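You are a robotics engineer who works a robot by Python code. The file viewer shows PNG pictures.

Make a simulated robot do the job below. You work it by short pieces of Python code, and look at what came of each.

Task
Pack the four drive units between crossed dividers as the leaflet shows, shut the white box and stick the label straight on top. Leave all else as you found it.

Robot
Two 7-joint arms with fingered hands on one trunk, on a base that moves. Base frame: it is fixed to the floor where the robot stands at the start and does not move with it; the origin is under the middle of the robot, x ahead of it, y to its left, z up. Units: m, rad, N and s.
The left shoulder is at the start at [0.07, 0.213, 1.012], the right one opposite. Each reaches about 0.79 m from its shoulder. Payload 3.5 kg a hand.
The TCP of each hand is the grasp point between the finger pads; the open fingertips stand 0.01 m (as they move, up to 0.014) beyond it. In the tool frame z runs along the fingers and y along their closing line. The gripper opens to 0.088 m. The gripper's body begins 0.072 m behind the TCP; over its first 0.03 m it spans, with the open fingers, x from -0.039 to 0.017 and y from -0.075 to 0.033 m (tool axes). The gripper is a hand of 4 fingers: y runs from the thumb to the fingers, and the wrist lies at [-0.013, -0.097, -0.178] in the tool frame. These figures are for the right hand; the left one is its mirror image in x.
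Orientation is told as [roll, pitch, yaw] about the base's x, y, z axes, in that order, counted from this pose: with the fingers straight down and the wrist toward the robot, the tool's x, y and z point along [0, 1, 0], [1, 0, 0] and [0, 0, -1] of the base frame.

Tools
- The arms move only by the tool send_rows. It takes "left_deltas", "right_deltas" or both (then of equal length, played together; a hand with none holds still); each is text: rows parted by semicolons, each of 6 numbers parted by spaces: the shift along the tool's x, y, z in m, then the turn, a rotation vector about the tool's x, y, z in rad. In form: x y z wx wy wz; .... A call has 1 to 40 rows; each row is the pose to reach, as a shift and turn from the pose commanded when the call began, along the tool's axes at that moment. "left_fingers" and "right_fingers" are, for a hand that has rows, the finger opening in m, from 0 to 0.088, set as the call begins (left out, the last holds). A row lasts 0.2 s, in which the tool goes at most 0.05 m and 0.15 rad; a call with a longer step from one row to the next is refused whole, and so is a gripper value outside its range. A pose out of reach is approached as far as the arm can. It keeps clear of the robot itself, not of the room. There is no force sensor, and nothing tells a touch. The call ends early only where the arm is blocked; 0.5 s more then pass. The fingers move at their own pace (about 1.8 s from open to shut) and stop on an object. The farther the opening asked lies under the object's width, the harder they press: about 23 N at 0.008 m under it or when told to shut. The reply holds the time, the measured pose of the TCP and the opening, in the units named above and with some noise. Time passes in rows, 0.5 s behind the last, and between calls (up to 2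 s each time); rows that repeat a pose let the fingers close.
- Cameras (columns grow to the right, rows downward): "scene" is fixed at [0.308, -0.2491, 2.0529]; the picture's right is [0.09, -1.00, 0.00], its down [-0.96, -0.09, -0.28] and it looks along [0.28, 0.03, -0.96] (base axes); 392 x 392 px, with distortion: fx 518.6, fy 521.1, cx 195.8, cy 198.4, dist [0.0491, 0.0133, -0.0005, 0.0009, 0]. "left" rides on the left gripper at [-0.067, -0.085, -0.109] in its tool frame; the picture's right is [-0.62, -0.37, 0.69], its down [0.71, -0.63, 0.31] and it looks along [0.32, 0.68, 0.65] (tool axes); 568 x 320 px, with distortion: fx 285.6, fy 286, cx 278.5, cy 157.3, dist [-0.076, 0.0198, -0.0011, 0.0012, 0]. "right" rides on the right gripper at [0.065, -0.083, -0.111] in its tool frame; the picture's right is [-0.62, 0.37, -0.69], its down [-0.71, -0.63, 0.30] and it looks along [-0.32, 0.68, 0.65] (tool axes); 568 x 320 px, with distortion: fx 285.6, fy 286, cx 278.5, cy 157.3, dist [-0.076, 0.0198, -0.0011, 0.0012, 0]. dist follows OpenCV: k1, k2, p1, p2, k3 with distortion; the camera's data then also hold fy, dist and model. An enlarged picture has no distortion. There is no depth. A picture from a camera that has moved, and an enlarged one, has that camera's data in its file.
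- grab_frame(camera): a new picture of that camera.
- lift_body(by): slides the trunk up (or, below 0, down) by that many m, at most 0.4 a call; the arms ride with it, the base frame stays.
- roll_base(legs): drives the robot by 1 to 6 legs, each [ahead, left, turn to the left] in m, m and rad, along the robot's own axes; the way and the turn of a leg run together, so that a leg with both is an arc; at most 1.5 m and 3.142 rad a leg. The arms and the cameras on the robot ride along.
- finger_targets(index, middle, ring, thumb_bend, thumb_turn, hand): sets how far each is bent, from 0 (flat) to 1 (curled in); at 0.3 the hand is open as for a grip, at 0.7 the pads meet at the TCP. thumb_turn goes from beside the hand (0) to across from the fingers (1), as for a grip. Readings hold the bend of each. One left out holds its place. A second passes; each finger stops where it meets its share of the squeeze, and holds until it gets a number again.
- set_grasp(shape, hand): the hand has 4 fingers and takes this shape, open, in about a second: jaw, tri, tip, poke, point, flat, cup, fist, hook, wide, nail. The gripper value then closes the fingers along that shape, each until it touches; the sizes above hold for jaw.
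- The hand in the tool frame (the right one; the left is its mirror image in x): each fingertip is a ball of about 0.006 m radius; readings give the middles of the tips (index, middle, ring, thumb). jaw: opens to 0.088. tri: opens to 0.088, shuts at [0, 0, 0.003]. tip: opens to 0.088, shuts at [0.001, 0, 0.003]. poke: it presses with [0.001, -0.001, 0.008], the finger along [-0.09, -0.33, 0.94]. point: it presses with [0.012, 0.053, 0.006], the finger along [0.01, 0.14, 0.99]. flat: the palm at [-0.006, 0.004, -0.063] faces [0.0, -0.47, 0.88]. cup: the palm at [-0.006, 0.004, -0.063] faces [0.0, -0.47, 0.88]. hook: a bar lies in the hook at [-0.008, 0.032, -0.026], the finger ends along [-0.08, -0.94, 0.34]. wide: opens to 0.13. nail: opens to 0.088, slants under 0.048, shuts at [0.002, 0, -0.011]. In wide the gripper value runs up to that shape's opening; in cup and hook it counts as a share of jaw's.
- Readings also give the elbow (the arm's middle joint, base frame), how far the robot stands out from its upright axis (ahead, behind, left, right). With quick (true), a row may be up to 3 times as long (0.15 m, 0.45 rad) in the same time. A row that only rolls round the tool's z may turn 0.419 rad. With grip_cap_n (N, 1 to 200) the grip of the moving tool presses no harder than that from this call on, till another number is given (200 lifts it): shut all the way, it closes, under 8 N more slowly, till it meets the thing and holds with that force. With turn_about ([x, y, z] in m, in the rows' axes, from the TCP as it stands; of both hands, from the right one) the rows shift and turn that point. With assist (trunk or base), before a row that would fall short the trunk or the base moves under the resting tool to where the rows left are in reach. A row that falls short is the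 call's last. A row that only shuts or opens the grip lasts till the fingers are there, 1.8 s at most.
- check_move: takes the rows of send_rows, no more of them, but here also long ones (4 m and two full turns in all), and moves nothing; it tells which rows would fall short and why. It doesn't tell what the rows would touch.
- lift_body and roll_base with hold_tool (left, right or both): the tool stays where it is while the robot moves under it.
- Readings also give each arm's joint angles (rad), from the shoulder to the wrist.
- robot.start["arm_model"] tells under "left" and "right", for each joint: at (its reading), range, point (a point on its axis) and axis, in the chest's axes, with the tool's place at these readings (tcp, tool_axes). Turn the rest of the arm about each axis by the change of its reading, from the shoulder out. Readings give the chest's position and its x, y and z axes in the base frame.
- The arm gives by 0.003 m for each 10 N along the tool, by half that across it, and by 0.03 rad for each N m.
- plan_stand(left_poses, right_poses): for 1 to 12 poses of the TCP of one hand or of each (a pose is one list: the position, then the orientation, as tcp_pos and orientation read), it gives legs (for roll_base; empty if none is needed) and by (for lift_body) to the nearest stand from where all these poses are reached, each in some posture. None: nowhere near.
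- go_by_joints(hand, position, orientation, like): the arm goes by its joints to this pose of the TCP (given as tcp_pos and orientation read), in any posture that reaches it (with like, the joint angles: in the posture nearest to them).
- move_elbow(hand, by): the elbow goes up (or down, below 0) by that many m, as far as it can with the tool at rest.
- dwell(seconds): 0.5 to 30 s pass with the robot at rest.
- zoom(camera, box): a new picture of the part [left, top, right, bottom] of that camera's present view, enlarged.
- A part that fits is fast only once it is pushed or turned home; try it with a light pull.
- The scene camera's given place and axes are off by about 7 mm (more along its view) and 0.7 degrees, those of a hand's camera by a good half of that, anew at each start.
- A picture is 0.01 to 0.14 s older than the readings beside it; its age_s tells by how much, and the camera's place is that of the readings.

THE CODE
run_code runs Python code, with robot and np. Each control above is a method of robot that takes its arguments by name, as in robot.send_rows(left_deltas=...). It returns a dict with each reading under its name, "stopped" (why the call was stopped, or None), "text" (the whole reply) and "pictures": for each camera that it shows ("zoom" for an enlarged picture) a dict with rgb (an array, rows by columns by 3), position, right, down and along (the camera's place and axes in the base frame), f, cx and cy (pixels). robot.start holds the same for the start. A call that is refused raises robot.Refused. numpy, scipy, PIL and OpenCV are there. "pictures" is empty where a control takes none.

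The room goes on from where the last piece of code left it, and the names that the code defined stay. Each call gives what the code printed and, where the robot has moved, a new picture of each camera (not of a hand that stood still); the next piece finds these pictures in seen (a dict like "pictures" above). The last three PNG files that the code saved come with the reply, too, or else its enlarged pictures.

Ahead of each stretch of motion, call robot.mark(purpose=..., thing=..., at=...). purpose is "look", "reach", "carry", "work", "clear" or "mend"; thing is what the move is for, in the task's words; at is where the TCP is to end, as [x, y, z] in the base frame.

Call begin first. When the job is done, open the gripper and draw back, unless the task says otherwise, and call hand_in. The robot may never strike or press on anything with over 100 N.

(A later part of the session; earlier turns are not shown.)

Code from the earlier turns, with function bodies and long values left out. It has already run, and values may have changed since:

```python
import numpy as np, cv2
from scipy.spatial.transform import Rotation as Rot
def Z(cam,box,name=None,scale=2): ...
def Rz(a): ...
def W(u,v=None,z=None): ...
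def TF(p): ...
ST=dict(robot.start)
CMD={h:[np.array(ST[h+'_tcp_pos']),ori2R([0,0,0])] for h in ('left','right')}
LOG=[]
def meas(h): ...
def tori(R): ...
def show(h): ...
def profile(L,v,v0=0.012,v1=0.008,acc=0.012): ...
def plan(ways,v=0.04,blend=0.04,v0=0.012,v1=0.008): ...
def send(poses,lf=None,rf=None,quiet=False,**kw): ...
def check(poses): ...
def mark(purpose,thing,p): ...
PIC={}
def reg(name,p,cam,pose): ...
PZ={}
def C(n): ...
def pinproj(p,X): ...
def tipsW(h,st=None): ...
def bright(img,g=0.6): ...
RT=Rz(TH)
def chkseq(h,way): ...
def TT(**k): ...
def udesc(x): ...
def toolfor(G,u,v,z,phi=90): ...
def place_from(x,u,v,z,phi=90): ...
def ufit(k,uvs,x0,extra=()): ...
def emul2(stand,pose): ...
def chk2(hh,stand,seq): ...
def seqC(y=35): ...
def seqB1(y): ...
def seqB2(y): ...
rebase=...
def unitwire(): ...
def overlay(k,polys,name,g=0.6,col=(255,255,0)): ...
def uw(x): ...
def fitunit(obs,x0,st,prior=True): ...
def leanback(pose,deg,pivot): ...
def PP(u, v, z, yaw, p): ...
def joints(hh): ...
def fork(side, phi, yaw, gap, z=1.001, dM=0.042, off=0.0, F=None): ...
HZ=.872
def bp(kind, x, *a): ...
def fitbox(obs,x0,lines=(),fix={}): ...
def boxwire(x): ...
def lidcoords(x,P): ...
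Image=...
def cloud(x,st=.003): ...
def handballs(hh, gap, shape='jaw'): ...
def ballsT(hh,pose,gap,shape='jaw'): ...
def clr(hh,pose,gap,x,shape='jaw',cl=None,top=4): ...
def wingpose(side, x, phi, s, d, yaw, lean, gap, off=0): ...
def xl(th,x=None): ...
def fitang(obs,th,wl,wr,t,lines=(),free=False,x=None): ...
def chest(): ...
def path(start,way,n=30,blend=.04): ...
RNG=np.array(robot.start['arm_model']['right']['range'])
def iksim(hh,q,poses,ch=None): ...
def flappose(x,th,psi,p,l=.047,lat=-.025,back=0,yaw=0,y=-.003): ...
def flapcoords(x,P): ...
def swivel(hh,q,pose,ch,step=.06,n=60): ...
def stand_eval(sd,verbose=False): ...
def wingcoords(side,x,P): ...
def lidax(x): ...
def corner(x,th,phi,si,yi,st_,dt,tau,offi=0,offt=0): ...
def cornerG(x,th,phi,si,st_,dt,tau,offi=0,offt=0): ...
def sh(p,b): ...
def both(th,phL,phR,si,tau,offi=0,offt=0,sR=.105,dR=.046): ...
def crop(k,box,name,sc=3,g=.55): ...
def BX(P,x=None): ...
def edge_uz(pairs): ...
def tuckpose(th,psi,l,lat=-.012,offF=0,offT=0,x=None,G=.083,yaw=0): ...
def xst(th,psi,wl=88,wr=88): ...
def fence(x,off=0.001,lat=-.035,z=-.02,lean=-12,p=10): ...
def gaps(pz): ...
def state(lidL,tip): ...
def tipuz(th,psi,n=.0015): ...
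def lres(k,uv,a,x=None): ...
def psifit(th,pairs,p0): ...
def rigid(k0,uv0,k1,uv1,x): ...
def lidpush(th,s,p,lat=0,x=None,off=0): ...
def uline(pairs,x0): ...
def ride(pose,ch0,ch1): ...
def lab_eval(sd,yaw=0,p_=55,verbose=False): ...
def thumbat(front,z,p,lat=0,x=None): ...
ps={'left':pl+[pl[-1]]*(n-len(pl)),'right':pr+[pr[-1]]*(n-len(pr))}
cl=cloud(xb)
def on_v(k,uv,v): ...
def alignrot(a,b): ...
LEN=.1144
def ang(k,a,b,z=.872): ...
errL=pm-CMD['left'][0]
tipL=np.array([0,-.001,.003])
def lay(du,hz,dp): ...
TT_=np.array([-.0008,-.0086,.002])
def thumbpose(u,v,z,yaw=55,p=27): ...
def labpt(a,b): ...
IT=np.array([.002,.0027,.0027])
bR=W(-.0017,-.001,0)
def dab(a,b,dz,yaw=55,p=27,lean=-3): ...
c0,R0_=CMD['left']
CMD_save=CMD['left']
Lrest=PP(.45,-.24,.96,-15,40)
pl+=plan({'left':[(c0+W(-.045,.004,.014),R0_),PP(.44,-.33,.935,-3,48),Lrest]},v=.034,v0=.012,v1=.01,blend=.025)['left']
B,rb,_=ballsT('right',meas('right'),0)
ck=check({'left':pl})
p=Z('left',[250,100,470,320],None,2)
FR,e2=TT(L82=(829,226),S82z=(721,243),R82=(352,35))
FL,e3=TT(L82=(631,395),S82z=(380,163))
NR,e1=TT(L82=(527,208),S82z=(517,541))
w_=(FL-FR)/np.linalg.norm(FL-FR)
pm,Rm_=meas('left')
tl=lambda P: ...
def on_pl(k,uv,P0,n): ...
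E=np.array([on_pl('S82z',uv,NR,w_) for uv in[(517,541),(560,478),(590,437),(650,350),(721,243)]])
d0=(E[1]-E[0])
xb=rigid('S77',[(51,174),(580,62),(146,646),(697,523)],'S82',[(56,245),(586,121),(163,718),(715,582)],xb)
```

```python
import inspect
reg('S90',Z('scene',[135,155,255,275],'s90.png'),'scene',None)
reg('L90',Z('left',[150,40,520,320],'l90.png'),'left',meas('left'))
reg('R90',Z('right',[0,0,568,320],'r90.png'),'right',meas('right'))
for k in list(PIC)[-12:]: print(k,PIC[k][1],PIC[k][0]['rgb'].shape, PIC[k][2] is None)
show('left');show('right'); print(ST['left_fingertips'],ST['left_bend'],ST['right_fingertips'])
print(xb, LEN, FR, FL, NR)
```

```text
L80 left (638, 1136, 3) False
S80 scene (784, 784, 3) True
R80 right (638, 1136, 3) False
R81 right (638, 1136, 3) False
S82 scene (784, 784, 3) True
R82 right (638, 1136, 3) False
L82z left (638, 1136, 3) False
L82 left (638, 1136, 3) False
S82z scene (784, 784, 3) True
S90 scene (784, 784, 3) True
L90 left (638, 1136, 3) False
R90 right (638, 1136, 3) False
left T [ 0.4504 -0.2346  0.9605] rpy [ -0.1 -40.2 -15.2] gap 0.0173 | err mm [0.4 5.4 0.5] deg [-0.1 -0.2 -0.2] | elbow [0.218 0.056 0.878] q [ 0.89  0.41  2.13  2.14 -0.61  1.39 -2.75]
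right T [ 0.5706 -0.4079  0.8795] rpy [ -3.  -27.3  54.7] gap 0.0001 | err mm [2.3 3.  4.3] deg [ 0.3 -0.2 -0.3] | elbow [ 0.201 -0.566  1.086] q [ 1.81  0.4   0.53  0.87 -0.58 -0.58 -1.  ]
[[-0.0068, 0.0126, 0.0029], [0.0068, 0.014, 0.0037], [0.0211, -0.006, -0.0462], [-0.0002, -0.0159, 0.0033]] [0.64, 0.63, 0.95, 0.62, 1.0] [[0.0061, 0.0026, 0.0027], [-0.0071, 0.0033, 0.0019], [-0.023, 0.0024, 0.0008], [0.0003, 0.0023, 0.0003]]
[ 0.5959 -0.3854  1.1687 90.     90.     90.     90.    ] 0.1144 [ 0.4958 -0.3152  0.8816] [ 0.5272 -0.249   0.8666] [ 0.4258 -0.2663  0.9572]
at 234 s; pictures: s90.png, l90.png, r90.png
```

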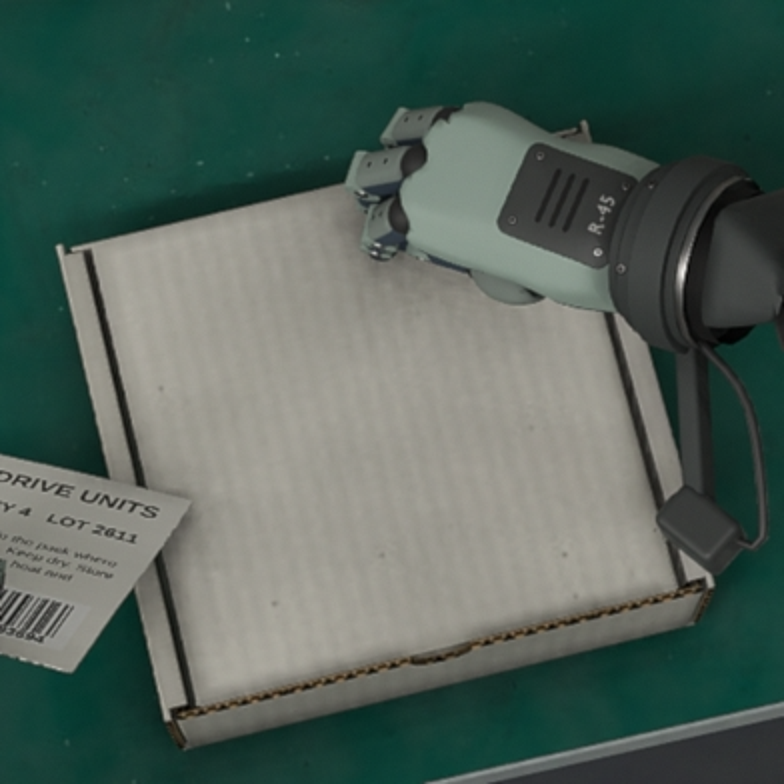

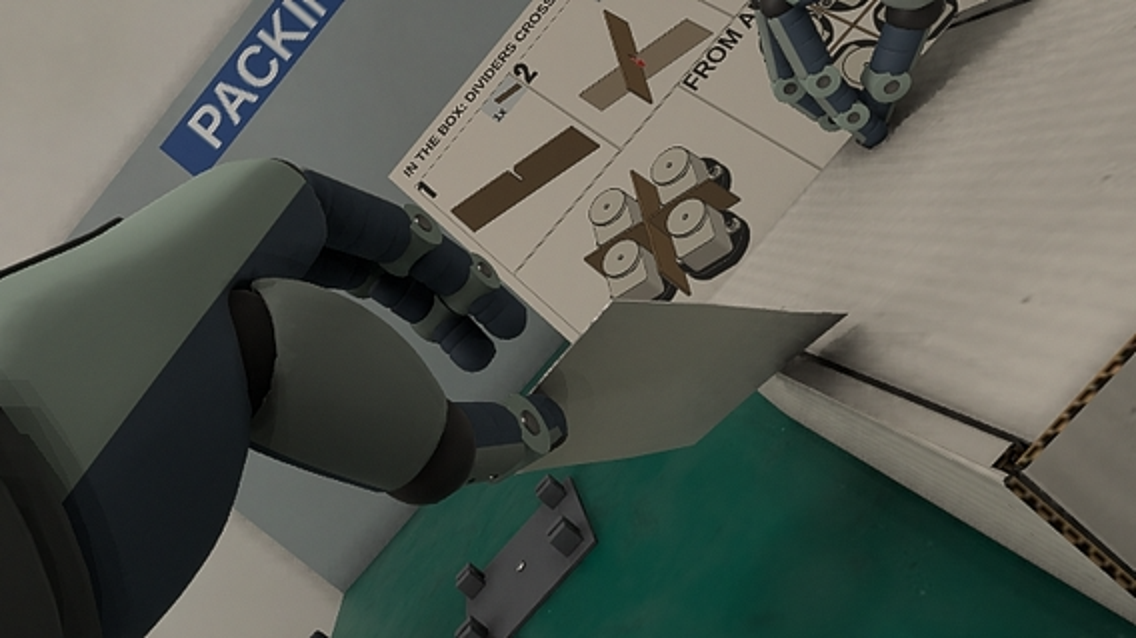

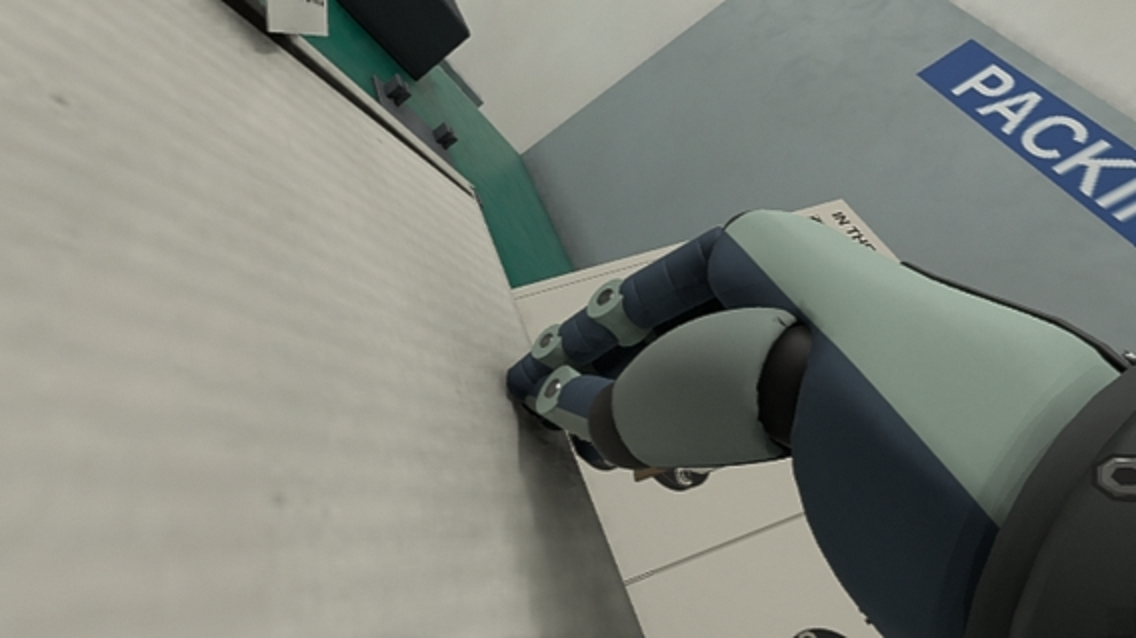

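```python
for t in LOG[-3:]: print(t[:1800]); print('-----')
reg('L91',Z('left',[225,160,335,250],'l91.png'),'left',meas('left'))
reg('S91',Z('scene',[85,195,175,285],'s91.png'),'scene',None)
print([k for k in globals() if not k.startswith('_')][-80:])
```

```text
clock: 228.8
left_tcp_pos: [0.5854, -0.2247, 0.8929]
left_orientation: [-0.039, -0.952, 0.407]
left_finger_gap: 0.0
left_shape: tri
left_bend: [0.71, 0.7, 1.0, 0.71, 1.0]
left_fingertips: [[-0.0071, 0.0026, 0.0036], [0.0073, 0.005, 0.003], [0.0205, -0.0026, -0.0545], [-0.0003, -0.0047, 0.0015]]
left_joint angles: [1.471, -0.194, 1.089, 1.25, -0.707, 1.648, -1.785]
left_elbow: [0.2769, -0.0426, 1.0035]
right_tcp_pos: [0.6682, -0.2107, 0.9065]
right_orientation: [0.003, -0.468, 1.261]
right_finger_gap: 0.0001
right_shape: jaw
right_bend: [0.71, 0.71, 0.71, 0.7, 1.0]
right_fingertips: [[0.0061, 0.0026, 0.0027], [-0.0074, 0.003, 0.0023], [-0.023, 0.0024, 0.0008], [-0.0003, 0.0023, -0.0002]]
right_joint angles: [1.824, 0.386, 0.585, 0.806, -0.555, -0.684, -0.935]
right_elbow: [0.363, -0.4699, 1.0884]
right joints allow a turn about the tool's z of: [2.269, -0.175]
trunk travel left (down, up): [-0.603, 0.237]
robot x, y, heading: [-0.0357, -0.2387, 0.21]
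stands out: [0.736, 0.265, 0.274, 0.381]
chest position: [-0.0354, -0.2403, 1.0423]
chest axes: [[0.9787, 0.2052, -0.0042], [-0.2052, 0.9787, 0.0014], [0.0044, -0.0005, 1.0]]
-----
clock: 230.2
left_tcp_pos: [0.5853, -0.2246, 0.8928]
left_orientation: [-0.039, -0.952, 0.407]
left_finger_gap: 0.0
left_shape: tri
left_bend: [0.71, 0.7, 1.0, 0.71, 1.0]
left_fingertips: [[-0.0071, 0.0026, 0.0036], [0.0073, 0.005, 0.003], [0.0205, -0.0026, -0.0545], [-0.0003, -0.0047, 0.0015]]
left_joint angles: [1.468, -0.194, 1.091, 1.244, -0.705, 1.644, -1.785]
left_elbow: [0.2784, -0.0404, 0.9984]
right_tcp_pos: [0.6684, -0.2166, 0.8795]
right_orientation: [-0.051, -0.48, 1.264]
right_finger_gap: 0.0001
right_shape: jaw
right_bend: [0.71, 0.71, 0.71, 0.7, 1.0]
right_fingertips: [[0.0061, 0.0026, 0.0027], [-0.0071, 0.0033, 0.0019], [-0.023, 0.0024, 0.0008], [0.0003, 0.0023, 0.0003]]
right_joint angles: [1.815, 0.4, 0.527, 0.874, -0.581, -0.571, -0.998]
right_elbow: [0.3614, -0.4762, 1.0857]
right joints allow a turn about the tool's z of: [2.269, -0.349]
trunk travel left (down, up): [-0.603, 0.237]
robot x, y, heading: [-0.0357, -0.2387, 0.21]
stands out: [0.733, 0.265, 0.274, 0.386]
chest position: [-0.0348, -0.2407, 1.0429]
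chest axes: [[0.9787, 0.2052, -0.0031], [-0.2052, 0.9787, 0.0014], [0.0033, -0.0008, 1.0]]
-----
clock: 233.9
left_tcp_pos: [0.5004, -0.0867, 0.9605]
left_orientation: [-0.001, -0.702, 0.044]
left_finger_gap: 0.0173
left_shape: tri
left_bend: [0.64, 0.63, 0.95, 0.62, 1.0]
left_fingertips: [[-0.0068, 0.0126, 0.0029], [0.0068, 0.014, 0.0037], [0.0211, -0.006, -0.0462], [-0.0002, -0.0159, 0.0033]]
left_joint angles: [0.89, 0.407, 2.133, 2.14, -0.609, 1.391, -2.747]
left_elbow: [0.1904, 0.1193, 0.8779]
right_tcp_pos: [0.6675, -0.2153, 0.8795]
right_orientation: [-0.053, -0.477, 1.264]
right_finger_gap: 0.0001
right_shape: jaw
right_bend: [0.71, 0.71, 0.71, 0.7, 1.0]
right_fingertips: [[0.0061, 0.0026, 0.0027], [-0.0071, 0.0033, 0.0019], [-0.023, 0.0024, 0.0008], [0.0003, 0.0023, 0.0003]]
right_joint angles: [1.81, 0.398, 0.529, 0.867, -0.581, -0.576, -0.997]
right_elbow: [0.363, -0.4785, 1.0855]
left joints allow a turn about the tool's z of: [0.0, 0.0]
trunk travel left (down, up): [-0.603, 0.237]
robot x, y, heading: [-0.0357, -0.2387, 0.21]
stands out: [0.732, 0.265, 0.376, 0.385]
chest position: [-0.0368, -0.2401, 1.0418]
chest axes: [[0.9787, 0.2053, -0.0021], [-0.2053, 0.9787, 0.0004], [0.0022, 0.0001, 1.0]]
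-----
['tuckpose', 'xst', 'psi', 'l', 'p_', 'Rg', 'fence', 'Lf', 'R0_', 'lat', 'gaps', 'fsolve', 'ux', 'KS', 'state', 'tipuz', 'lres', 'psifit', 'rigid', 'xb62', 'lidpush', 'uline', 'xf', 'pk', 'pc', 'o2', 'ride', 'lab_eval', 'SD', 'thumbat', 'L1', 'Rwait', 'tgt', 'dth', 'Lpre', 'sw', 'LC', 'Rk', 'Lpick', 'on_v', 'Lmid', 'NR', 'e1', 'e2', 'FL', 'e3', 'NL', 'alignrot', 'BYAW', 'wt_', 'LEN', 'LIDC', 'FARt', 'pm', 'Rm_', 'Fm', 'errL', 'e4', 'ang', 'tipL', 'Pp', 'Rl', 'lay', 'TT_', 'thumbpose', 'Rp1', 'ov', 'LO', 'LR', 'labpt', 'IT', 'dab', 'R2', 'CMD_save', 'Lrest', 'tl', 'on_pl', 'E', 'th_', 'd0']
at 234 s; pictures: l91.png, s91.png
```

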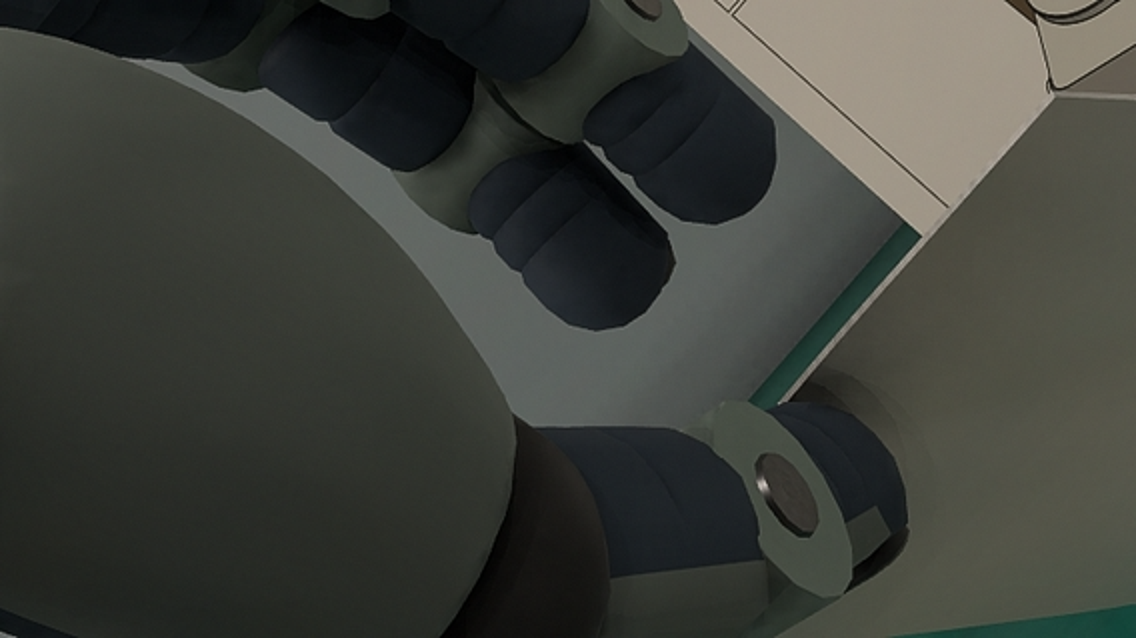

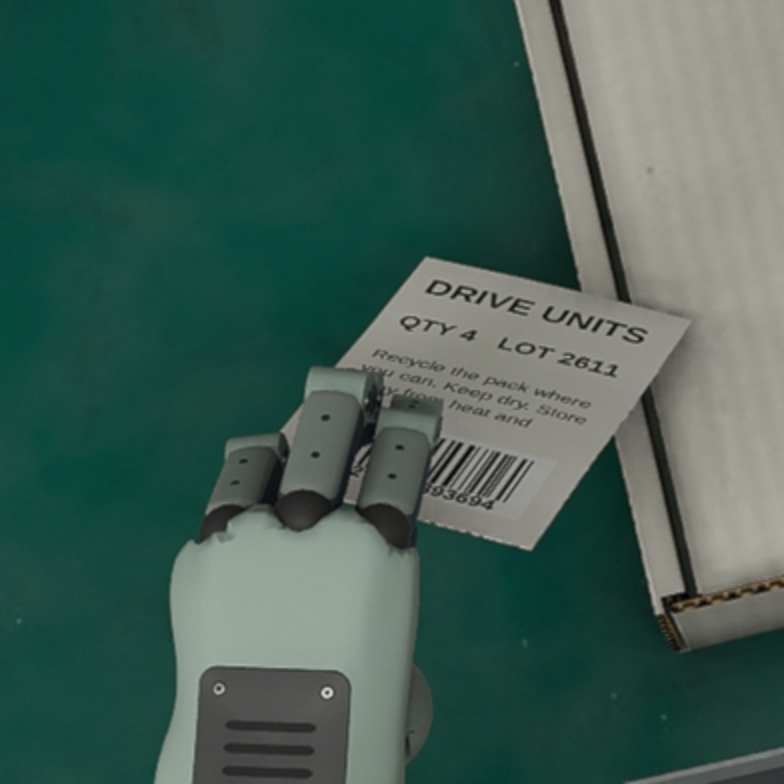

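```python
try:
    print(type(ps), len(ps))
    for k,v in ps.items():
        for p in v: print(k,TF(p[0]),tori(p[1]).round(1))
except Exception as e: print(e)
print(RNG)
print(TF(Lrest[0]),tori(Lrest[1]))
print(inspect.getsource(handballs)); print(IT,TT_,bR,tipL,errL)
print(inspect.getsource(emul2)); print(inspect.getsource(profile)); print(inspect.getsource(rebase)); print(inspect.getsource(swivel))
```

```text
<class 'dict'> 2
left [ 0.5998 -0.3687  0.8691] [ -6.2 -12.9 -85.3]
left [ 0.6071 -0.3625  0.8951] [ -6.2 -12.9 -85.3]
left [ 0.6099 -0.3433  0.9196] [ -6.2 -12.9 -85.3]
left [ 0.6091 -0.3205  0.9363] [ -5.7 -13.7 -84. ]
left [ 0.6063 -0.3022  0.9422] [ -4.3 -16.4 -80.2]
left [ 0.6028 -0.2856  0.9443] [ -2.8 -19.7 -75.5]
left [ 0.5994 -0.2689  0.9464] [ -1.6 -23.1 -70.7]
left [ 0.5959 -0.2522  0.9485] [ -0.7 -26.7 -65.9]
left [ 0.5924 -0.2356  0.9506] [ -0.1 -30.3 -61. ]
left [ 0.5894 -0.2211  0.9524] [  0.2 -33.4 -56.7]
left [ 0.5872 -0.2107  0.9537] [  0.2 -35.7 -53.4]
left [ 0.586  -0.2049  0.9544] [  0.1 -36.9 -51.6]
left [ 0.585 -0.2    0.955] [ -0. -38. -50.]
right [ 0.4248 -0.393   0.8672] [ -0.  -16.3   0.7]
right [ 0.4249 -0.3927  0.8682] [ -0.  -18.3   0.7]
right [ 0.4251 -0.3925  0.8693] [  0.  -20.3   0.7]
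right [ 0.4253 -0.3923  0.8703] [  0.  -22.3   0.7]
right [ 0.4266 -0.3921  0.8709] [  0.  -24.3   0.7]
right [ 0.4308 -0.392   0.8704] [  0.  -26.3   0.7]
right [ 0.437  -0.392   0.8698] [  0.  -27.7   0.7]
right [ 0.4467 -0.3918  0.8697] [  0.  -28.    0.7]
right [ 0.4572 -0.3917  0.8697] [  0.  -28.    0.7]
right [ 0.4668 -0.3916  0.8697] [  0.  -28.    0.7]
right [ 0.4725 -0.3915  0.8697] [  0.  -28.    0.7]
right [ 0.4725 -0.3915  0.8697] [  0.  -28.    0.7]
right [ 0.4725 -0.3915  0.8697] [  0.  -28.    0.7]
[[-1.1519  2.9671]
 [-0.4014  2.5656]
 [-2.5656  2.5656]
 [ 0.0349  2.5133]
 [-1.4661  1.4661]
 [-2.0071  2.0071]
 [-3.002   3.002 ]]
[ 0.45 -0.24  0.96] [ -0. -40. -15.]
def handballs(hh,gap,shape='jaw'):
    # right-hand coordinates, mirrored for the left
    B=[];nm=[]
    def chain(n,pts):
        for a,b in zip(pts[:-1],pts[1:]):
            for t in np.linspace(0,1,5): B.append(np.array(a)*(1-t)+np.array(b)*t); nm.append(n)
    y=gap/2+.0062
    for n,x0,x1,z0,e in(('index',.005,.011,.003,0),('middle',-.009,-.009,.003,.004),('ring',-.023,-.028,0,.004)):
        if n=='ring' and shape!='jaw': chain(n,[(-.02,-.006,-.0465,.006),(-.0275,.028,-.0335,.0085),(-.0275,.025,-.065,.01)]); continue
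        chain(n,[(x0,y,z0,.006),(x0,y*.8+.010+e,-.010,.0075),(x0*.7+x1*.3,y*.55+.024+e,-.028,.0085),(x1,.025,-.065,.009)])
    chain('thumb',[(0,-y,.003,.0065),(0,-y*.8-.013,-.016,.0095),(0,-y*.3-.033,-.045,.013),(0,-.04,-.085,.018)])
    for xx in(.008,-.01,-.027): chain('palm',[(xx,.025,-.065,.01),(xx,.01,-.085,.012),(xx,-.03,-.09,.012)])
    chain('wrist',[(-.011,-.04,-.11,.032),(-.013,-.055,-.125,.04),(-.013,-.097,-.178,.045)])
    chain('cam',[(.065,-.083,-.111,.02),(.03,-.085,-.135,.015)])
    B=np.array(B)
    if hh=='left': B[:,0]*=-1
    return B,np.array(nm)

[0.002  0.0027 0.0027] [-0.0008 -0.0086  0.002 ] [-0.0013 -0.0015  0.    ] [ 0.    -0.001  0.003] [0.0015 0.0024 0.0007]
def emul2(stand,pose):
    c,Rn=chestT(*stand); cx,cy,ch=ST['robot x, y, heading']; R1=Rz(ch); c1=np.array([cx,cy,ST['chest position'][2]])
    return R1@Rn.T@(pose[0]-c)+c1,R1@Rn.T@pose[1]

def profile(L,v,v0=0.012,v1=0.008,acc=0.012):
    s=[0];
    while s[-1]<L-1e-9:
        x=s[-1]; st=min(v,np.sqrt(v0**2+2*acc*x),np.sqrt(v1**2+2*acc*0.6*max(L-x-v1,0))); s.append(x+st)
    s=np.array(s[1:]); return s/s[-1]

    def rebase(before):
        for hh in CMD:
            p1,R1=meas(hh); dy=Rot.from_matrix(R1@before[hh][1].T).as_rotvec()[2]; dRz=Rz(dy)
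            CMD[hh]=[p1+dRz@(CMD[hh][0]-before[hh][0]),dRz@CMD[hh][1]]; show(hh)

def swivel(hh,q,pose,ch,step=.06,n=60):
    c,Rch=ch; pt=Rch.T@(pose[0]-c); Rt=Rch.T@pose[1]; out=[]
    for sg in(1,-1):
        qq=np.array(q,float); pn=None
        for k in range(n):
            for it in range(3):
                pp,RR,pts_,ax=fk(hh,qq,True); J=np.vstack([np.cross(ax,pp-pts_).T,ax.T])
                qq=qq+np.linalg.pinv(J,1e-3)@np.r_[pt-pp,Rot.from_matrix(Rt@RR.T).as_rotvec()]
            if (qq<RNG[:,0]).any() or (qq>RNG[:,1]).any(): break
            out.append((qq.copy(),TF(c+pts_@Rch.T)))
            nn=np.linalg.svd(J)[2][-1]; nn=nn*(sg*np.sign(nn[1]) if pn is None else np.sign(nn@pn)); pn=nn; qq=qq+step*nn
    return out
at 234 s; pictures: none, as the robot has not moved
```

```python
from scipy.optimize import least_squares
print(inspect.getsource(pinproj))
for nm_,d in dict(FR=dict(S91=(690,318),L90=(848,314),R90=(268,33)),FL=dict(S91=(427,257),L90=(696,444),R90=(327,36)),NR=dict(S91=(531,549),L90=(610,299))).items():
    print(nm_,TT(**d))
pL,RL=meas('left')
def totool(P): return RL.T@(W(*P)-pL)
FR=TT(S91=(690,318),L90=(848,314),R90=(268,33))[0]; FL=TT(S91=(427,257),L90=(696,444),R90=(327,36))[0]; NR=TT(S91=(531,549),L90=(610,299))[0]
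print(np.linalg.norm(FR-FL),np.linalg.norm(FR-NR),np.degrees(np.arccos((FL-FR)@(NR-FR)/np.linalg.norm(FR-FL)/np.linalg.norm(FR-NR))))
print([totool(P).round(4) for P in(FR,FL,NR)])
print('box',ang('S90',(60,245),(165,718)),ang('S90',(180,716),(700,586)),ang('S90',(88,252),(190,705)))
```

```text
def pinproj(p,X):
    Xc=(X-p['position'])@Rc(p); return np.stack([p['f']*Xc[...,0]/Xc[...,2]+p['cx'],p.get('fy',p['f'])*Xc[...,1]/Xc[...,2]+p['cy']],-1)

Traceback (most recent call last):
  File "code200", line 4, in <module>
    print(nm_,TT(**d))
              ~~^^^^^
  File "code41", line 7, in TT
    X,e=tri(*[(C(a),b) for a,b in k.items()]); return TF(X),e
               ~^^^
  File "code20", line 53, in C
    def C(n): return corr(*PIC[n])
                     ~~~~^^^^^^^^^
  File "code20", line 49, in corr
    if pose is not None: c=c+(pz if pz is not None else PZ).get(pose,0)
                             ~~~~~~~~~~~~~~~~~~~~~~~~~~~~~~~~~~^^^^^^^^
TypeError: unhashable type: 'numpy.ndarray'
at 234 s; pictures: none, as the robot has not moved
```

```python
print([(k,PIC[k][2]) for k in ['L80','R80','R81','R82','L82']], list(PZ)[-10:])
for k in('L90','R90','L91'): PIC[k]=(PIC[k][0],PIC[k][1],PIC['L82' if k[0]=='L' else 'R82'][2])
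for nm_,d in dict(FR=dict(S91=(690,318),L90=(848,314),R90=(268,33)),FL=dict(S91=(427,257),L90=(696,444),R90=(327,36)),NR=dict(S91=(531,549),L90=(610,299))).items():
    print(nm_,TT(**d))
pL,RL=meas('left')
def totool(P): return RL.T@(W(*P)-pL)
FR=TT(S91=(690,318),L90=(848,314),R90=(268,33))[0]; FL=TT(S91=(427,257),L90=(696,444),R90=(327,36))[0]; NR=TT(S91=(531,549),L90=(610,299))[0]
print(np.linalg.norm(FR-FL),np.linalg.norm(FR-NR),np.degrees(np.arccos((FL-FR)@(NR-FR)/np.linalg.norm(FR-FL)/np.linalg.norm(FR-NR))))
print([totool(P).round(4) for P in(FR,FL,NR)])
print('box',ang('S90',(60,245),(165,718)),ang('S90',(180,716),(700,586)),ang('S90',(88,252),(190,705)))
```

```text
[('L80', 'L80'), ('R80', 'R80'), ('R81', 'R81'), ('R82', 'R82'), ('L82', 'L82')] ['L30', 'L39', 'L5', 'L6', 'R0', 'R1', 'R2', 'R3', 'R30', 'R39']
FR (array([ 0.4933, -0.3147,  0.8764]), [0.0007, 0.0006, 0.0005])
FL (array([ 0.5281, -0.2496,  0.8654]), [0.0008, 0.0004, 0.0006])
NR (array([ 0.4263, -0.266 ,  0.9577]), [0.0003, 0.0003])
0.07472569980722564 0.11599667885468187 90.35873102689527
[array([-0.0661, -0.0067,  0.1045]), array([ 0.006 , -0.0011,  0.1236]), array([-0.0367, -0.0133, -0.0075])]
box 0.6 1.19 0.65
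at 234 s; pictures: none, as the robot has not moved
```

```python
FRt,FLt,NRt=[totool(P) for P in(FR,FL,NR)]
wt=(FLt-FRt)/np.linalg.norm(FLt-FRt); Lt=FRt-NRt; Lt-=wt*(Lt@wt); Lt/=np.linalg.norm(Lt); nt=np.cross(Lt,wt)
Fmt=(FRt+FLt)/2
tht=np.array(ST['left_fingertips'][3]); print('thumb in label frame (from far mid): along,lat,normal',[(tht-Fmt)@a for a in(Lt,wt,nt)])
BY=0.9
def Rlab(s,yaw=None):
    yaw=BY if yaw is None else yaw; s=np.radians(s); X=Rz(np.radians(yaw))
    Lw=X@[np.cos(s),0,-np.sin(s)]; ww=X@[0,1,0]; M=np.c_[Lw,ww,np.cross(Lw,ww)]
    return RT@M@np.c_[Lt,wt,nt].T
xb[2]=BY
FARm=bp('b',xb,-.028,0,0); FARm[2]=.8722; print('far mid',FARm,HZ)
def lay2(phi,s,hz=0,du=0):
    # far+mid rows slope phi, tab slope s; the far edge's middle at FARm
    R=Rlab(s); X=Rz(np.radians(BY)); f=np.radians(phi)
    Hn=FARm+X@[-.0762*np.cos(f)-du,0,.0762*np.sin(f)+hz]
    return (W(*Hn)-R@(Fmt-.0762*Lt),R)
for s in(35,45,55):
    seq=[lay2(s,s,.009),lay2(s,s),lay2(s/2,s),lay2(0,s)]
    print(s,[(TF(p[0]).round(4).tolist()) for p in seq],tori(seq[0][1]).round(1))
    print(chkseq('left',[(CMD['left'][0]+[0,0,.03],CMD['left'][1])]+seq))
    for q,P in iksim('left',ST['left_joint angles'],plan({'left':[(CMD['left'][0]+[0,0,.03],CMD['left'][1])]+seq},.03)['left'])[::3]: print('   ',q.round(2),P[3].round(3))
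```

```text
thumb in label frame (from far mid): along,lat,normal [np.float64(-0.11519023742380373), np.float64(-0.0003673383242187925), np.float64(-0.005481132306023749)]
far mid [ 0.5679 -0.3858  0.8722] 0.872
35 [[0.4777, -0.3871, 0.9573], [0.4777, -0.3871, 0.9483], [0.4674, -0.3873, 0.9275], [0.4639, -0.3873, 0.9046]] [  9.4 -51.6   7.8]
ok
    [ 0.91  0.37  2.15  2.12 -0.6   1.42 -2.76] [0.222 0.05  0.881]
    [ 1.48  0.28  1.51  1.89 -0.66  1.66 -2.22] [0.275 0.013 1.014]
    [ 1.52 -0.14  1.44  1.37 -0.23  1.82 -1.76] [ 0.26  -0.109  1.024]
    [ 1.44 -0.26  1.41  1.2   0.05  1.84 -1.45] [ 0.244 -0.141  1.   ]
45 [[0.4923, -0.3869, 0.9718], [0.4923, -0.3869, 0.9628], [0.4758, -0.3871, 0.9381], [0.47, -0.3872, 0.9089]] [ 11.  -41.6   6.6]
ok
    [ 0.91  0.37  2.15  2.12 -0.6   1.42 -2.76] [0.222 0.05  0.881]
    [ 1.39  0.24  1.67  1.83 -0.63  1.66 -2.35] [0.273 0.    0.991]
    [ 1.46 -0.21  1.66  1.19 -0.19  1.76 -1.94] [ 0.251 -0.131  1.012]
    [ 1.39 -0.24  1.59  1.18 -0.    1.79 -1.67] [ 0.244 -0.138  0.991]
55 [[0.5092, -0.3866, 0.9835], [0.5092, -0.3866, 0.9745], [0.4853, -0.387, 0.9473], [0.4767, -0.3871, 0.9121]] [ 12.2 -31.7   5.9]
ok
    [ 0.91  0.37  2.15  2.12 -0.6   1.42 -2.76] [0.222 0.05  0.881]
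    [ 1.29  0.2   1.84  1.8  -0.6   1.66 -2.5 ] [ 0.268 -0.008  0.967]
    [ 1.41 -0.24  1.9   1.11 -0.16  1.71 -2.13] [ 0.248 -0.136  1.007]
    [ 1.35 -0.28  1.81  1.1  -0.01  1.76 -1.89] [ 0.24  -0.146  0.988]
at 234 s; pictures: scene
```

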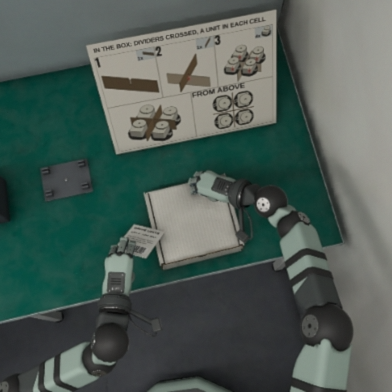

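```python
from scipy.spatial.distance import cdist
def hh_clear(pl,pr,gl=.017):
    A,ra,na=ballsT('left',pl,gl,'tri'); B,rb,nb=ballsT('right',pr,0,'jaw'); D=cdist(A,B)-ra[:,None]-rb[None]
    o=[]
    for a in set(na):
        for b in set(nb): o.append((round(D[np.ix_(na==a,nb==b)].min()*1000),str(a),str(b)))
    return sorted(o)[:3]
def labP(a,b): return FARm+Rz(np.radians(BY))@[-a,b,0]     # a from the far edge, b to the left of the middle
def dab2(a,b,dz,yaw=55,p=27,lean=-3):
    P=labP(a,b); P[2]=.8795-(xb[0]-.047-P[0])*.036+dz; R=PP(0,0,0,yaw,p)[1]@Rot.from_rotvec([0,np.radians(lean),0]).as_matrix(); return (W(*P)-R@IT+bR,R)
Lfin=lay2(0,45)
for yaw,p in((55,27),(65,27),(70,20),(75,27)):
    print('yaw',yaw,p)
    for a,b in((.019,-.019),(.019,.019),(.057,.019),(.057,-.019)):
        ps_=dab2(a,b,0,yaw,p); print('  ',a,b,hh_clear(Lfin,ps_),hh_clear(Lfin,dab2(a,b,.012,yaw,p))[0])
    seq=[dab2(a,b,0,yaw,p) for a,b in((.019,-.019),(.019,.019),(.057,.019),(.057,-.019))]
    print(chkseq('right',seq),[(q.round(2).tolist(),P[3].round(3).tolist()) for q,P in iksim('right',ST['right_joint angles'],seq)][2])
Rw=dab2(.019,-.075,.04,60,27); print(TF(Rw[0]),[hh_clear(l,Rw)[0] for l in(lay2(45,45,.009),lay2(22,45),Lfin)])
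```

```text
yaw 55 27
   0.019 -0.019 [(25, 'palm', 'cam'), (27, 'cam', 'cam'), (27, 'thumb', 'cam')] (22, 'palm', 'cam')
   0.019 0.019 [(-4, 'thumb', 'cam'), (-3, 'palm', 'cam'), (8, 'index', 'palm')] (-11, 'palm', 'cam')
   0.057 0.019 [(-16, 'index', 'palm'), (-16, 'thumb', 'cam'), (-15, 'wrist', 'cam')] (-22, 'wrist', 'cam')
   0.057 -0.019 [(-8, 'cam', 'cam'), (1, 'index', 'index'), (3, 'index', 'palm')] (-2, 'cam', 'cam')
ok ([2.05, 0.43, 0.37, 1.37, -0.56, -0.3, -1.09], [0.179, -0.575, 1.144])
yaw 65 27
   0.019 -0.019 [(37, 'index', 'palm'), (38, 'cam', 'cam'), (38, 'index', 'index')] (39, 'index', 'index')
   0.019 0.019 [(17, 'palm', 'cam'), (19, 'index', 'palm'), (20, 'thumb', 'cam')] (11, 'palm', 'cam')
   0.057 0.019 [(-12, 'index', 'palm'), (-7, 'middle', 'palm'), (0, 'middle', 'index')] (-6, 'index', 'palm')
   0.057 -0.019 [(1, 'cam', 'cam'), (3, 'index', 'index'), (5, 'index', 'palm')] (4, 'index', 'index')
ok ([1.94, 0.4, 0.38, 1.14, -0.73, -0.53, -1.05], [0.192, -0.567, 1.118])
yaw 70 20
   0.019 -0.019 [(39, 'index', 'palm'), (40, 'index', 'index'), (44, 'middle', 'index')] (41, 'index', 'index')
   0.019 0.019 [(16, 'palm', 'cam'), (18, 'index', 'cam'), (24, 'index', 'palm')] (12, 'palm', 'cam')
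   0.057 0.019 [(-8, 'index', 'palm'), (-4, 'middle', 'palm'), (5, 'palm', 'cam')] (-1, 'index', 'palm')
   0.057 -0.019 [(3, 'index', 'index'), (4, 'index', 'palm'), (12, 'middle', 'index')] (5, 'index', 'index')
ok ([1.93, 0.28, 0.24, 0.95, -0.87, -0.64, -0.87], [0.206, -0.539, 1.115])
yaw 75 27
   0.019 -0.019 [(39, 'index', 'index'), (41, 'index', 'palm'), (46, 'middle', 'index')] (40, 'index', 'index')
   0.019 0.019 [(28, 'index', 'palm'), (33, 'middle', 'palm'), (37, 'middle', 'index')] (30, 'index', 'palm')
   0.057 0.019 [(-6, 'index', 'palm'), (-2, 'middle', 'palm'), (-1, 'middle', 'index')] (1, 'index', 'palm')
   0.057 -0.019 [(5, 'index', 'index'), (7, 'index', 'palm'), (17, 'middle', 'index')] (5, 'index', 'index')
ok ([1.68, 0.29, 0.34, 0.55, -1.18, -0.75, -0.65], [0.215, -0.539, 1.045])
[ 0.5481 -0.4662  0.9208] [(32, 'cam', 'cam'), (47, 'cam', 'cam'), (62, 'cam', 'cam')]
at 234 s; pictures: scene
```

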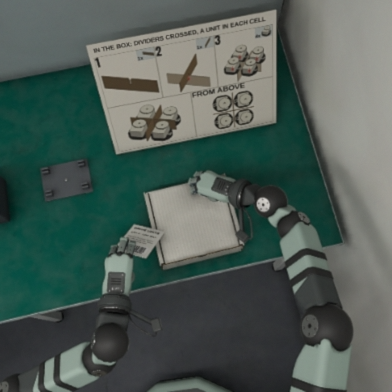

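```python
Lfin=lay2(0,33); print(TF(Lfin[0]),tori(Lfin[1]),clr('left',Lfin,.017,xb,'tri'))
for yaw,p in((68,25),(72,25),(75,27)):
    print('yaw',yaw,p)
    for a,b in((.019,-.019),(.019,.019),(.054,.019),(.054,-.019)):
        ps_=dab2(a,b,0,yaw,p); print('  ',a,b,hh_clear(Lfin,ps_),hh_clear(Lfin,dab2(a,b,.012,yaw,p))[0])
    seq=[dab2(a,b,0,yaw,p) for a,b in((.019,-.019),(.019,.019),(.054,.019),(.054,-.019))]
    print(chkseq('right',seq),[(q.round(2).tolist(),P[3].round(3).tolist()) for q,P in iksim('right',ST['right_joint angles'],seq)][:4])
# path to hover
CMD['left']=[meas('left')[0].copy(),CMD['left'][1]]
Lh=lay2(45,45,.010)
L1=(W(.458,-.243,.990),Rot.from_rotvec(Rot.from_matrix(Lh[1]@CMD['left'][1].T).as_rotvec()*.15).as_matrix()@CMD['left'][1])
L2=(Lh[0]+W(0,.03,.014),Rot.from_rotvec(Rot.from_matrix(Lh[1]@CMD['left'][1].T).as_rotvec()*.9).as_matrix()@CMD['left'][1])
Rw=dab2(.019,-.075,.04,70,25)
R1=(CMD['right'][0]+[0,0,.03],CMD['right'][1])
pl=plan({'left':[L1,L2,Lh],'right':[R1,Rw]},.02,blend=.02,v0=.006,v1=.005)
for l,r in zip(pl['left'],pl['right']):
    fr,fl=[TF(l[0]+l[1]@t) for t in(FRt,FLt)]
    B,rb,_=ballsT('right',r,0)
    print(TF(l[0]),tori(l[1]).round(0),'FR',fr.round(3),'FL',fl.round(3),'R',TF(r[0]).round(3),hh_clear(l,r)[0],round((np.linalg.norm(B-fr,axis=1)-rb).min()*1000))
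print(check(pl))
```

```text
[ 0.4628 -0.3873  0.9036] [  9.0071 -53.5483   8.1077] [(10, 'thumb', 'lid'), (11, 'thumb', 't'), (12, 'thumb', 'box'), (34, 'index', 'lid')]
yaw 68 25
   0.019 -0.019 [(53, 'index', 'index'), (53, 'index', 'palm'), (54, 'palm', 'cam')] (53, 'palm', 'cam')
   0.019 0.019 [(19, 'index', 'cam'), (20, 'palm', 'cam'), (36, 'index', 'palm')] (16, 'index', 'cam')
   0.054 0.019 [(6, 'index', 'palm'), (8, 'palm', 'cam'), (13, 'middle', 'palm')] (8, 'palm', 'cam')
   0.054 -0.019 [(20, 'index', 'index'), (22, 'index', 'palm'), (27, 'middle', 'index')] (23, 'index', 'index')
ok [([1.66, 0.37, 0.7, 0.57, -0.67, -0.97, -1.02], [0.21, -0.552, 1.045]), ([1.72, 0.32, 0.59, 0.68, -0.7, -0.82, -0.97], [0.214, -0.541, 1.062]), ([1.91, 0.35, 0.34, 1.01, -0.81, -0.6, -0.96], [0.2, -0.555, 1.109]), ([1.86, 0.42, 0.37, 0.92, -0.85, -0.71, -0.95], [0.195, -0.573, 1.094])]
yaw 72 25
   0.019 -0.019 [(53, 'index', 'index'), (55, 'index', 'palm'), (58, 'middle', 'index')] (56, 'index', 'index')
   0.019 0.019 [(27, 'index', 'cam'), (29, 'palm', 'cam'), (40, 'index', 'palm')] (25, 'index', 'cam')
   0.054 0.019 [(9, 'index', 'palm'), (15, 'middle', 'palm'), (16, 'index', 'thumb')] (13, 'index', 'thumb')
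   0.054 -0.019 [(20, 'index', 'index'), (22, 'index', 'palm'), (27, 'middle', 'index')] (22, 'index', 'index')
ok [([1.55, 0.3, 0.89, 0.35, -0.58, -1.2, -1.12], [0.217, -0.53, 1.019]), ([1.59, 0.26, 0.73, 0.42, -0.73, -1.04, -0.95], [0.221, -0.522, 1.027]), ([1.78, 0.26, 0.18, 0.7, -1.14, -0.6, -0.67], [0.215, -0.536, 1.075]), ([1.67, 0.35, 0.36, 0.53, -1.16, -0.81, -0.66], [0.209, -0.554, 1.045])]
yaw 75 27
   0.019 -0.019 [(53, 'index', 'index'), (55, 'index', 'palm'), (58, 'middle', 'index')] (56, 'index', 'index')
   0.019 0.019 [(36, 'index', 'cam'), (38, 'palm', 'cam'), (43, 'index', 'palm')] (33, 'index', 'cam')
   0.054 0.019 [(11, 'index', 'palm'), (16, 'middle', 'palm'), (17, 'middle', 'index')] (16, 'index', 'palm')
   0.054 -0.019 [(20, 'index', 'index'), (23, 'index', 'palm'), (28, 'middle', 'index')] (22, 'index', 'index')
ok [([1.52, 0.26, 1.06, 0.25, -0.3, -1.34, -1.4], [0.221, -0.516, 1.014]), ([1.53, 0.24, 0.93, 0.33, -0.57, -1.2, -1.13], [0.222, -0.512, 1.013]), ([1.66, 0.29, 0.4, 0.53, -1.15, -0.8, -0.67], [0.215, -0.539, 1.041]), ([1.57, 0.36, 0.66, 0.42, -1.06, -1.05, -0.76], [0.209, -0.551, 1.019])]
[ 0.4519 -0.2362  0.9661] [  0. -40. -14.] FR [ 0.496 -0.315  0.881] FL [ 0.53  -0.249  0.871] R [ 0.568 -0.411  0.879] (173, 'index', 'index') 105
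[ 0.4551 -0.2399  0.9784] [  1. -40. -13.] FR [ 0.502 -0.317  0.893] FL [ 0.533 -0.25   0.883] R [ 0.568 -0.411  0.887] (169, 'index', 'index') 99
[ 0.4603 -0.2511  0.9888] [  2. -40. -11.] FR [ 0.511 -0.324  0.903] FL [ 0.539 -0.255  0.894] R [ 0.568 -0.412  0.898] (158, 'index', 'index') 89
[ 0.466  -0.2695  0.9893] [  4. -40.  -8.] FR [ 0.522 -0.337  0.902] FL [ 0.546 -0.267  0.895] R [ 0.567 -0.416  0.905] (142, 'index', 'index') 76
[ 0.4717 -0.2886  0.9887] [  5. -40.  -5.] FR [ 0.532 -0.351  0.901] FL [ 0.551 -0.279  0.895] R [ 0.564 -0.423  0.909] (127, 'index', 'index') 65
[ 0.4775 -0.3077  0.9882] [  6. -41.  -3.] FR [ 0.542 -0.365  0.899] FL [ 0.557 -0.292  0.895] R [ 0.561 -0.431  0.911] (114, 'index', 'index') 56
[ 0.4832 -0.3269  0.9876] [  8. -41.   0.] FR [ 0.552 -0.378  0.898] FL [ 0.562 -0.304  0.895] R [ 0.558 -0.439  0.913] (101, 'index', 'index') 49
[ 0.4889 -0.3459  0.9869] [  9. -41.   3.] FR [ 0.561 -0.391  0.897] FL [ 0.566 -0.316  0.895] R [ 0.555 -0.448  0.916] (84, 'cam', 'cam') 46
[ 0.492  -0.3646  0.9828] [ 10. -41.   5.] FR [ 0.566 -0.405  0.892] FL [ 0.568 -0.33   0.892] R [ 0.552 -0.456  0.918] (68, 'cam', 'cam') 46
[ 0.4923 -0.3804  0.9758] [ 11. -42.   6.] FR [ 0.568 -0.418  0.885] FL [ 0.568 -0.343  0.885] R [ 0.55  -0.463  0.92 ] (58, 'cam', 'cam') 49
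[ 0.4923 -0.3869  0.9728] [ 11. -42.   7.] FR [ 0.568 -0.423  0.882] FL [ 0.567 -0.348  0.882] R [ 0.549 -0.466  0.921] (55, 'cam', 'cam') 50
['ok', 'ok']
at 234 s; pictures: scene
```

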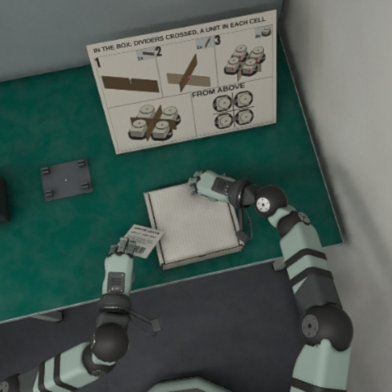

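```python
CMD['left']=[Lrest[0].copy(),Lrest[1]]
Rw=dab2(.019,-.075,.04,68,25)
L1=(W(.456,-.245,.990),L1[1])
pl=plan({'left':[L1,L2,Lh],'right':[R1,Rw]},.018,blend=.02,v0=.006,v1=.005)
mark('mend','label',Lh[0])
r=send(pl)
reg('S92',Z('scene',[135,155,255,275],'s92.png'),'scene',None)
reg('L92',Z('left',[200,80,520,320],'l92.png'),'left','L92')
reg('R92',Z('right',[0,0,400,320],'r92.png'),'right','R92')
```

```text
rows 12 clock 237.7
left T [ 0.4928 -0.3828  0.9732] rpy [ 11.  -41.8   6.2] gap 0.0173 | err mm [0.5 4.  0.4] deg [ 0.  -0.2 -0.4] | elbow [ 0.249 -0.14   1.016] q [ 1.48 -0.25  1.59  1.14 -0.44  1.77 -2.13]
right T [ 0.551  -0.4636  0.9195] rpy [ -2.6 -25.2  67.5] gap 0.0001 | err mm [ 2.3  2.6 -1.4] deg [ 0.3  0.2 -0.4] | elbow [ 0.208 -0.564  1.047] q [ 1.66  0.41  0.87  0.42 -0.55 -1.21 -1.09]
at 238 s; pictures: scene, right, left, s92.png, l92.png, r92.png
```

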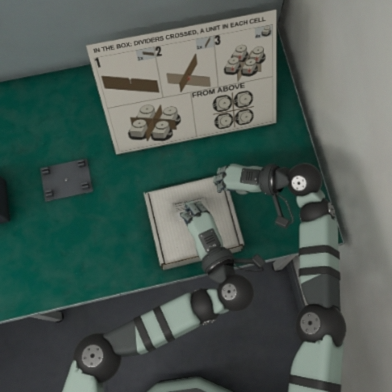

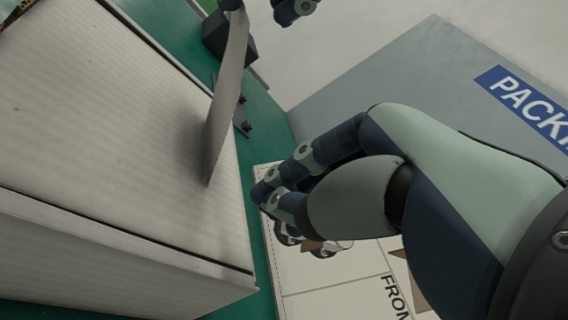

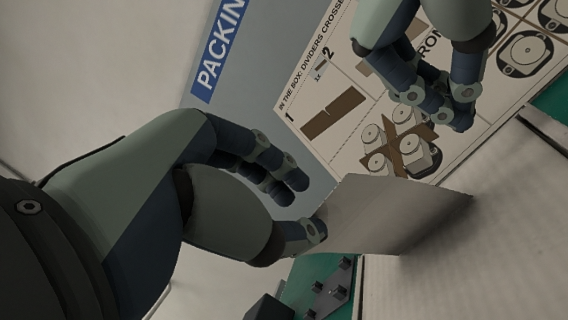

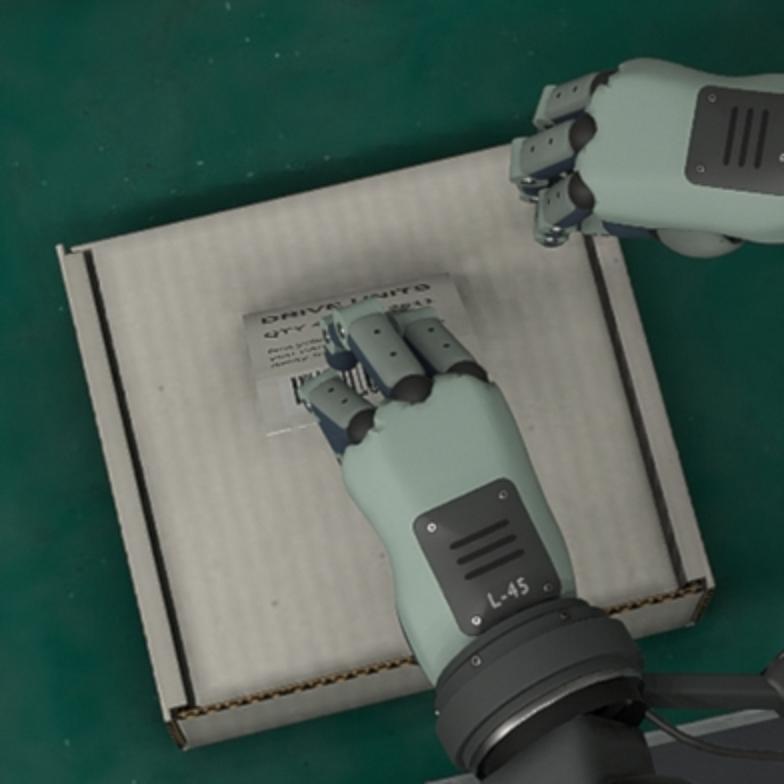

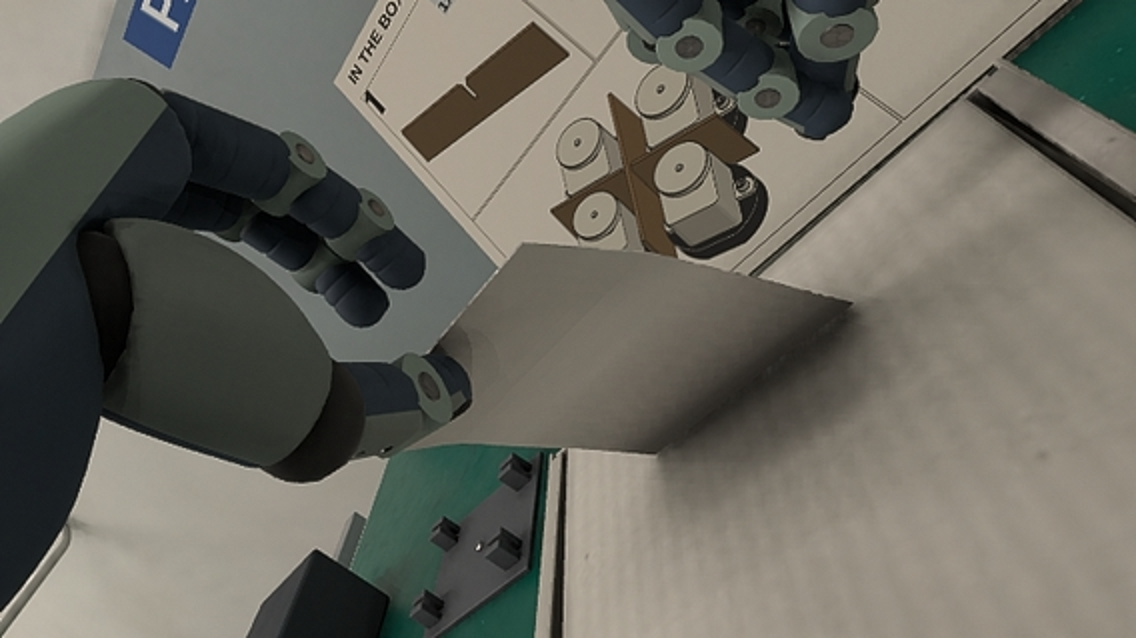

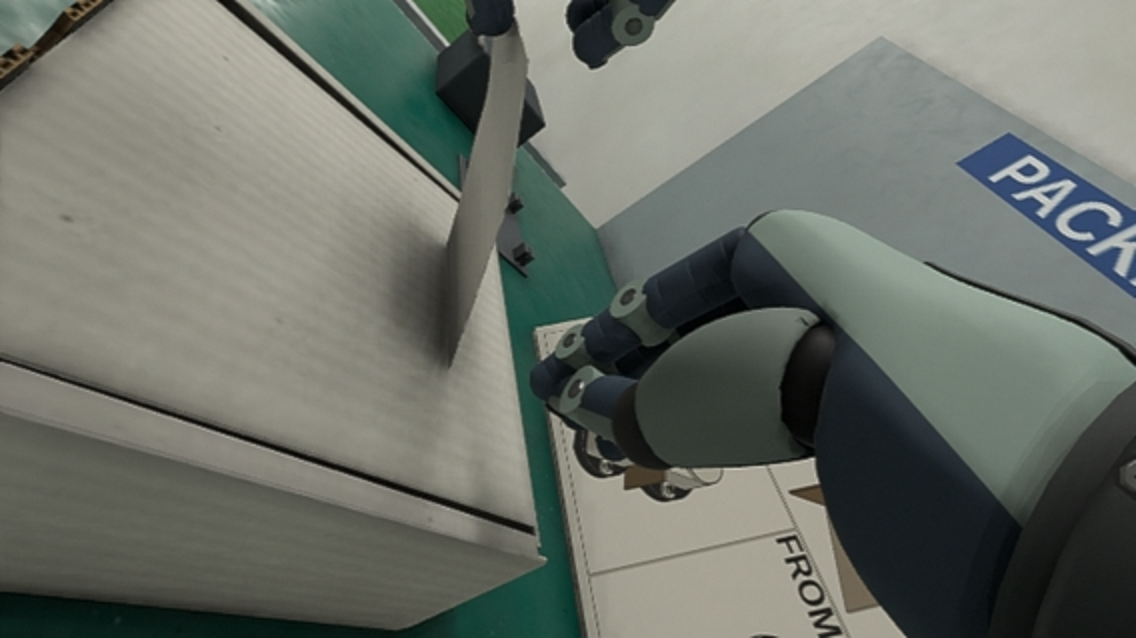

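```python
reg('S93',Z('scene',[162,185,222,245],'s93.png'),'scene',None)
reg('L93',Z('left',[340,170,470,270],'l93.png'),'left','L92')
reg('R93',Z('right',[150,90,290,200],'r93.png'),'right','R92')
for nm_,d in dict(FR=dict(S92=(449,274),L92=(854,304),R92=(449,367)),FL=dict(S92=(246,313),L92=(657,455),R92=(447,250)),NR=dict(L92=(522,242),R92=(527,62))).items():
    print(nm_,TT(**d))
```

```text
FR (array([ 0.5532, -0.4214,  0.8739]), [0.0005, 0.0004, 0.0001])
FL (array([ 0.5562, -0.347 ,  0.8716]), [0.0006, 0.0013, 0.0008])
NR (array([ 0.4884, -0.4188,  0.9631]), [0.0004, 0.0004])
at 238 s; pictures: s93.png, l93.png, r93.png
```

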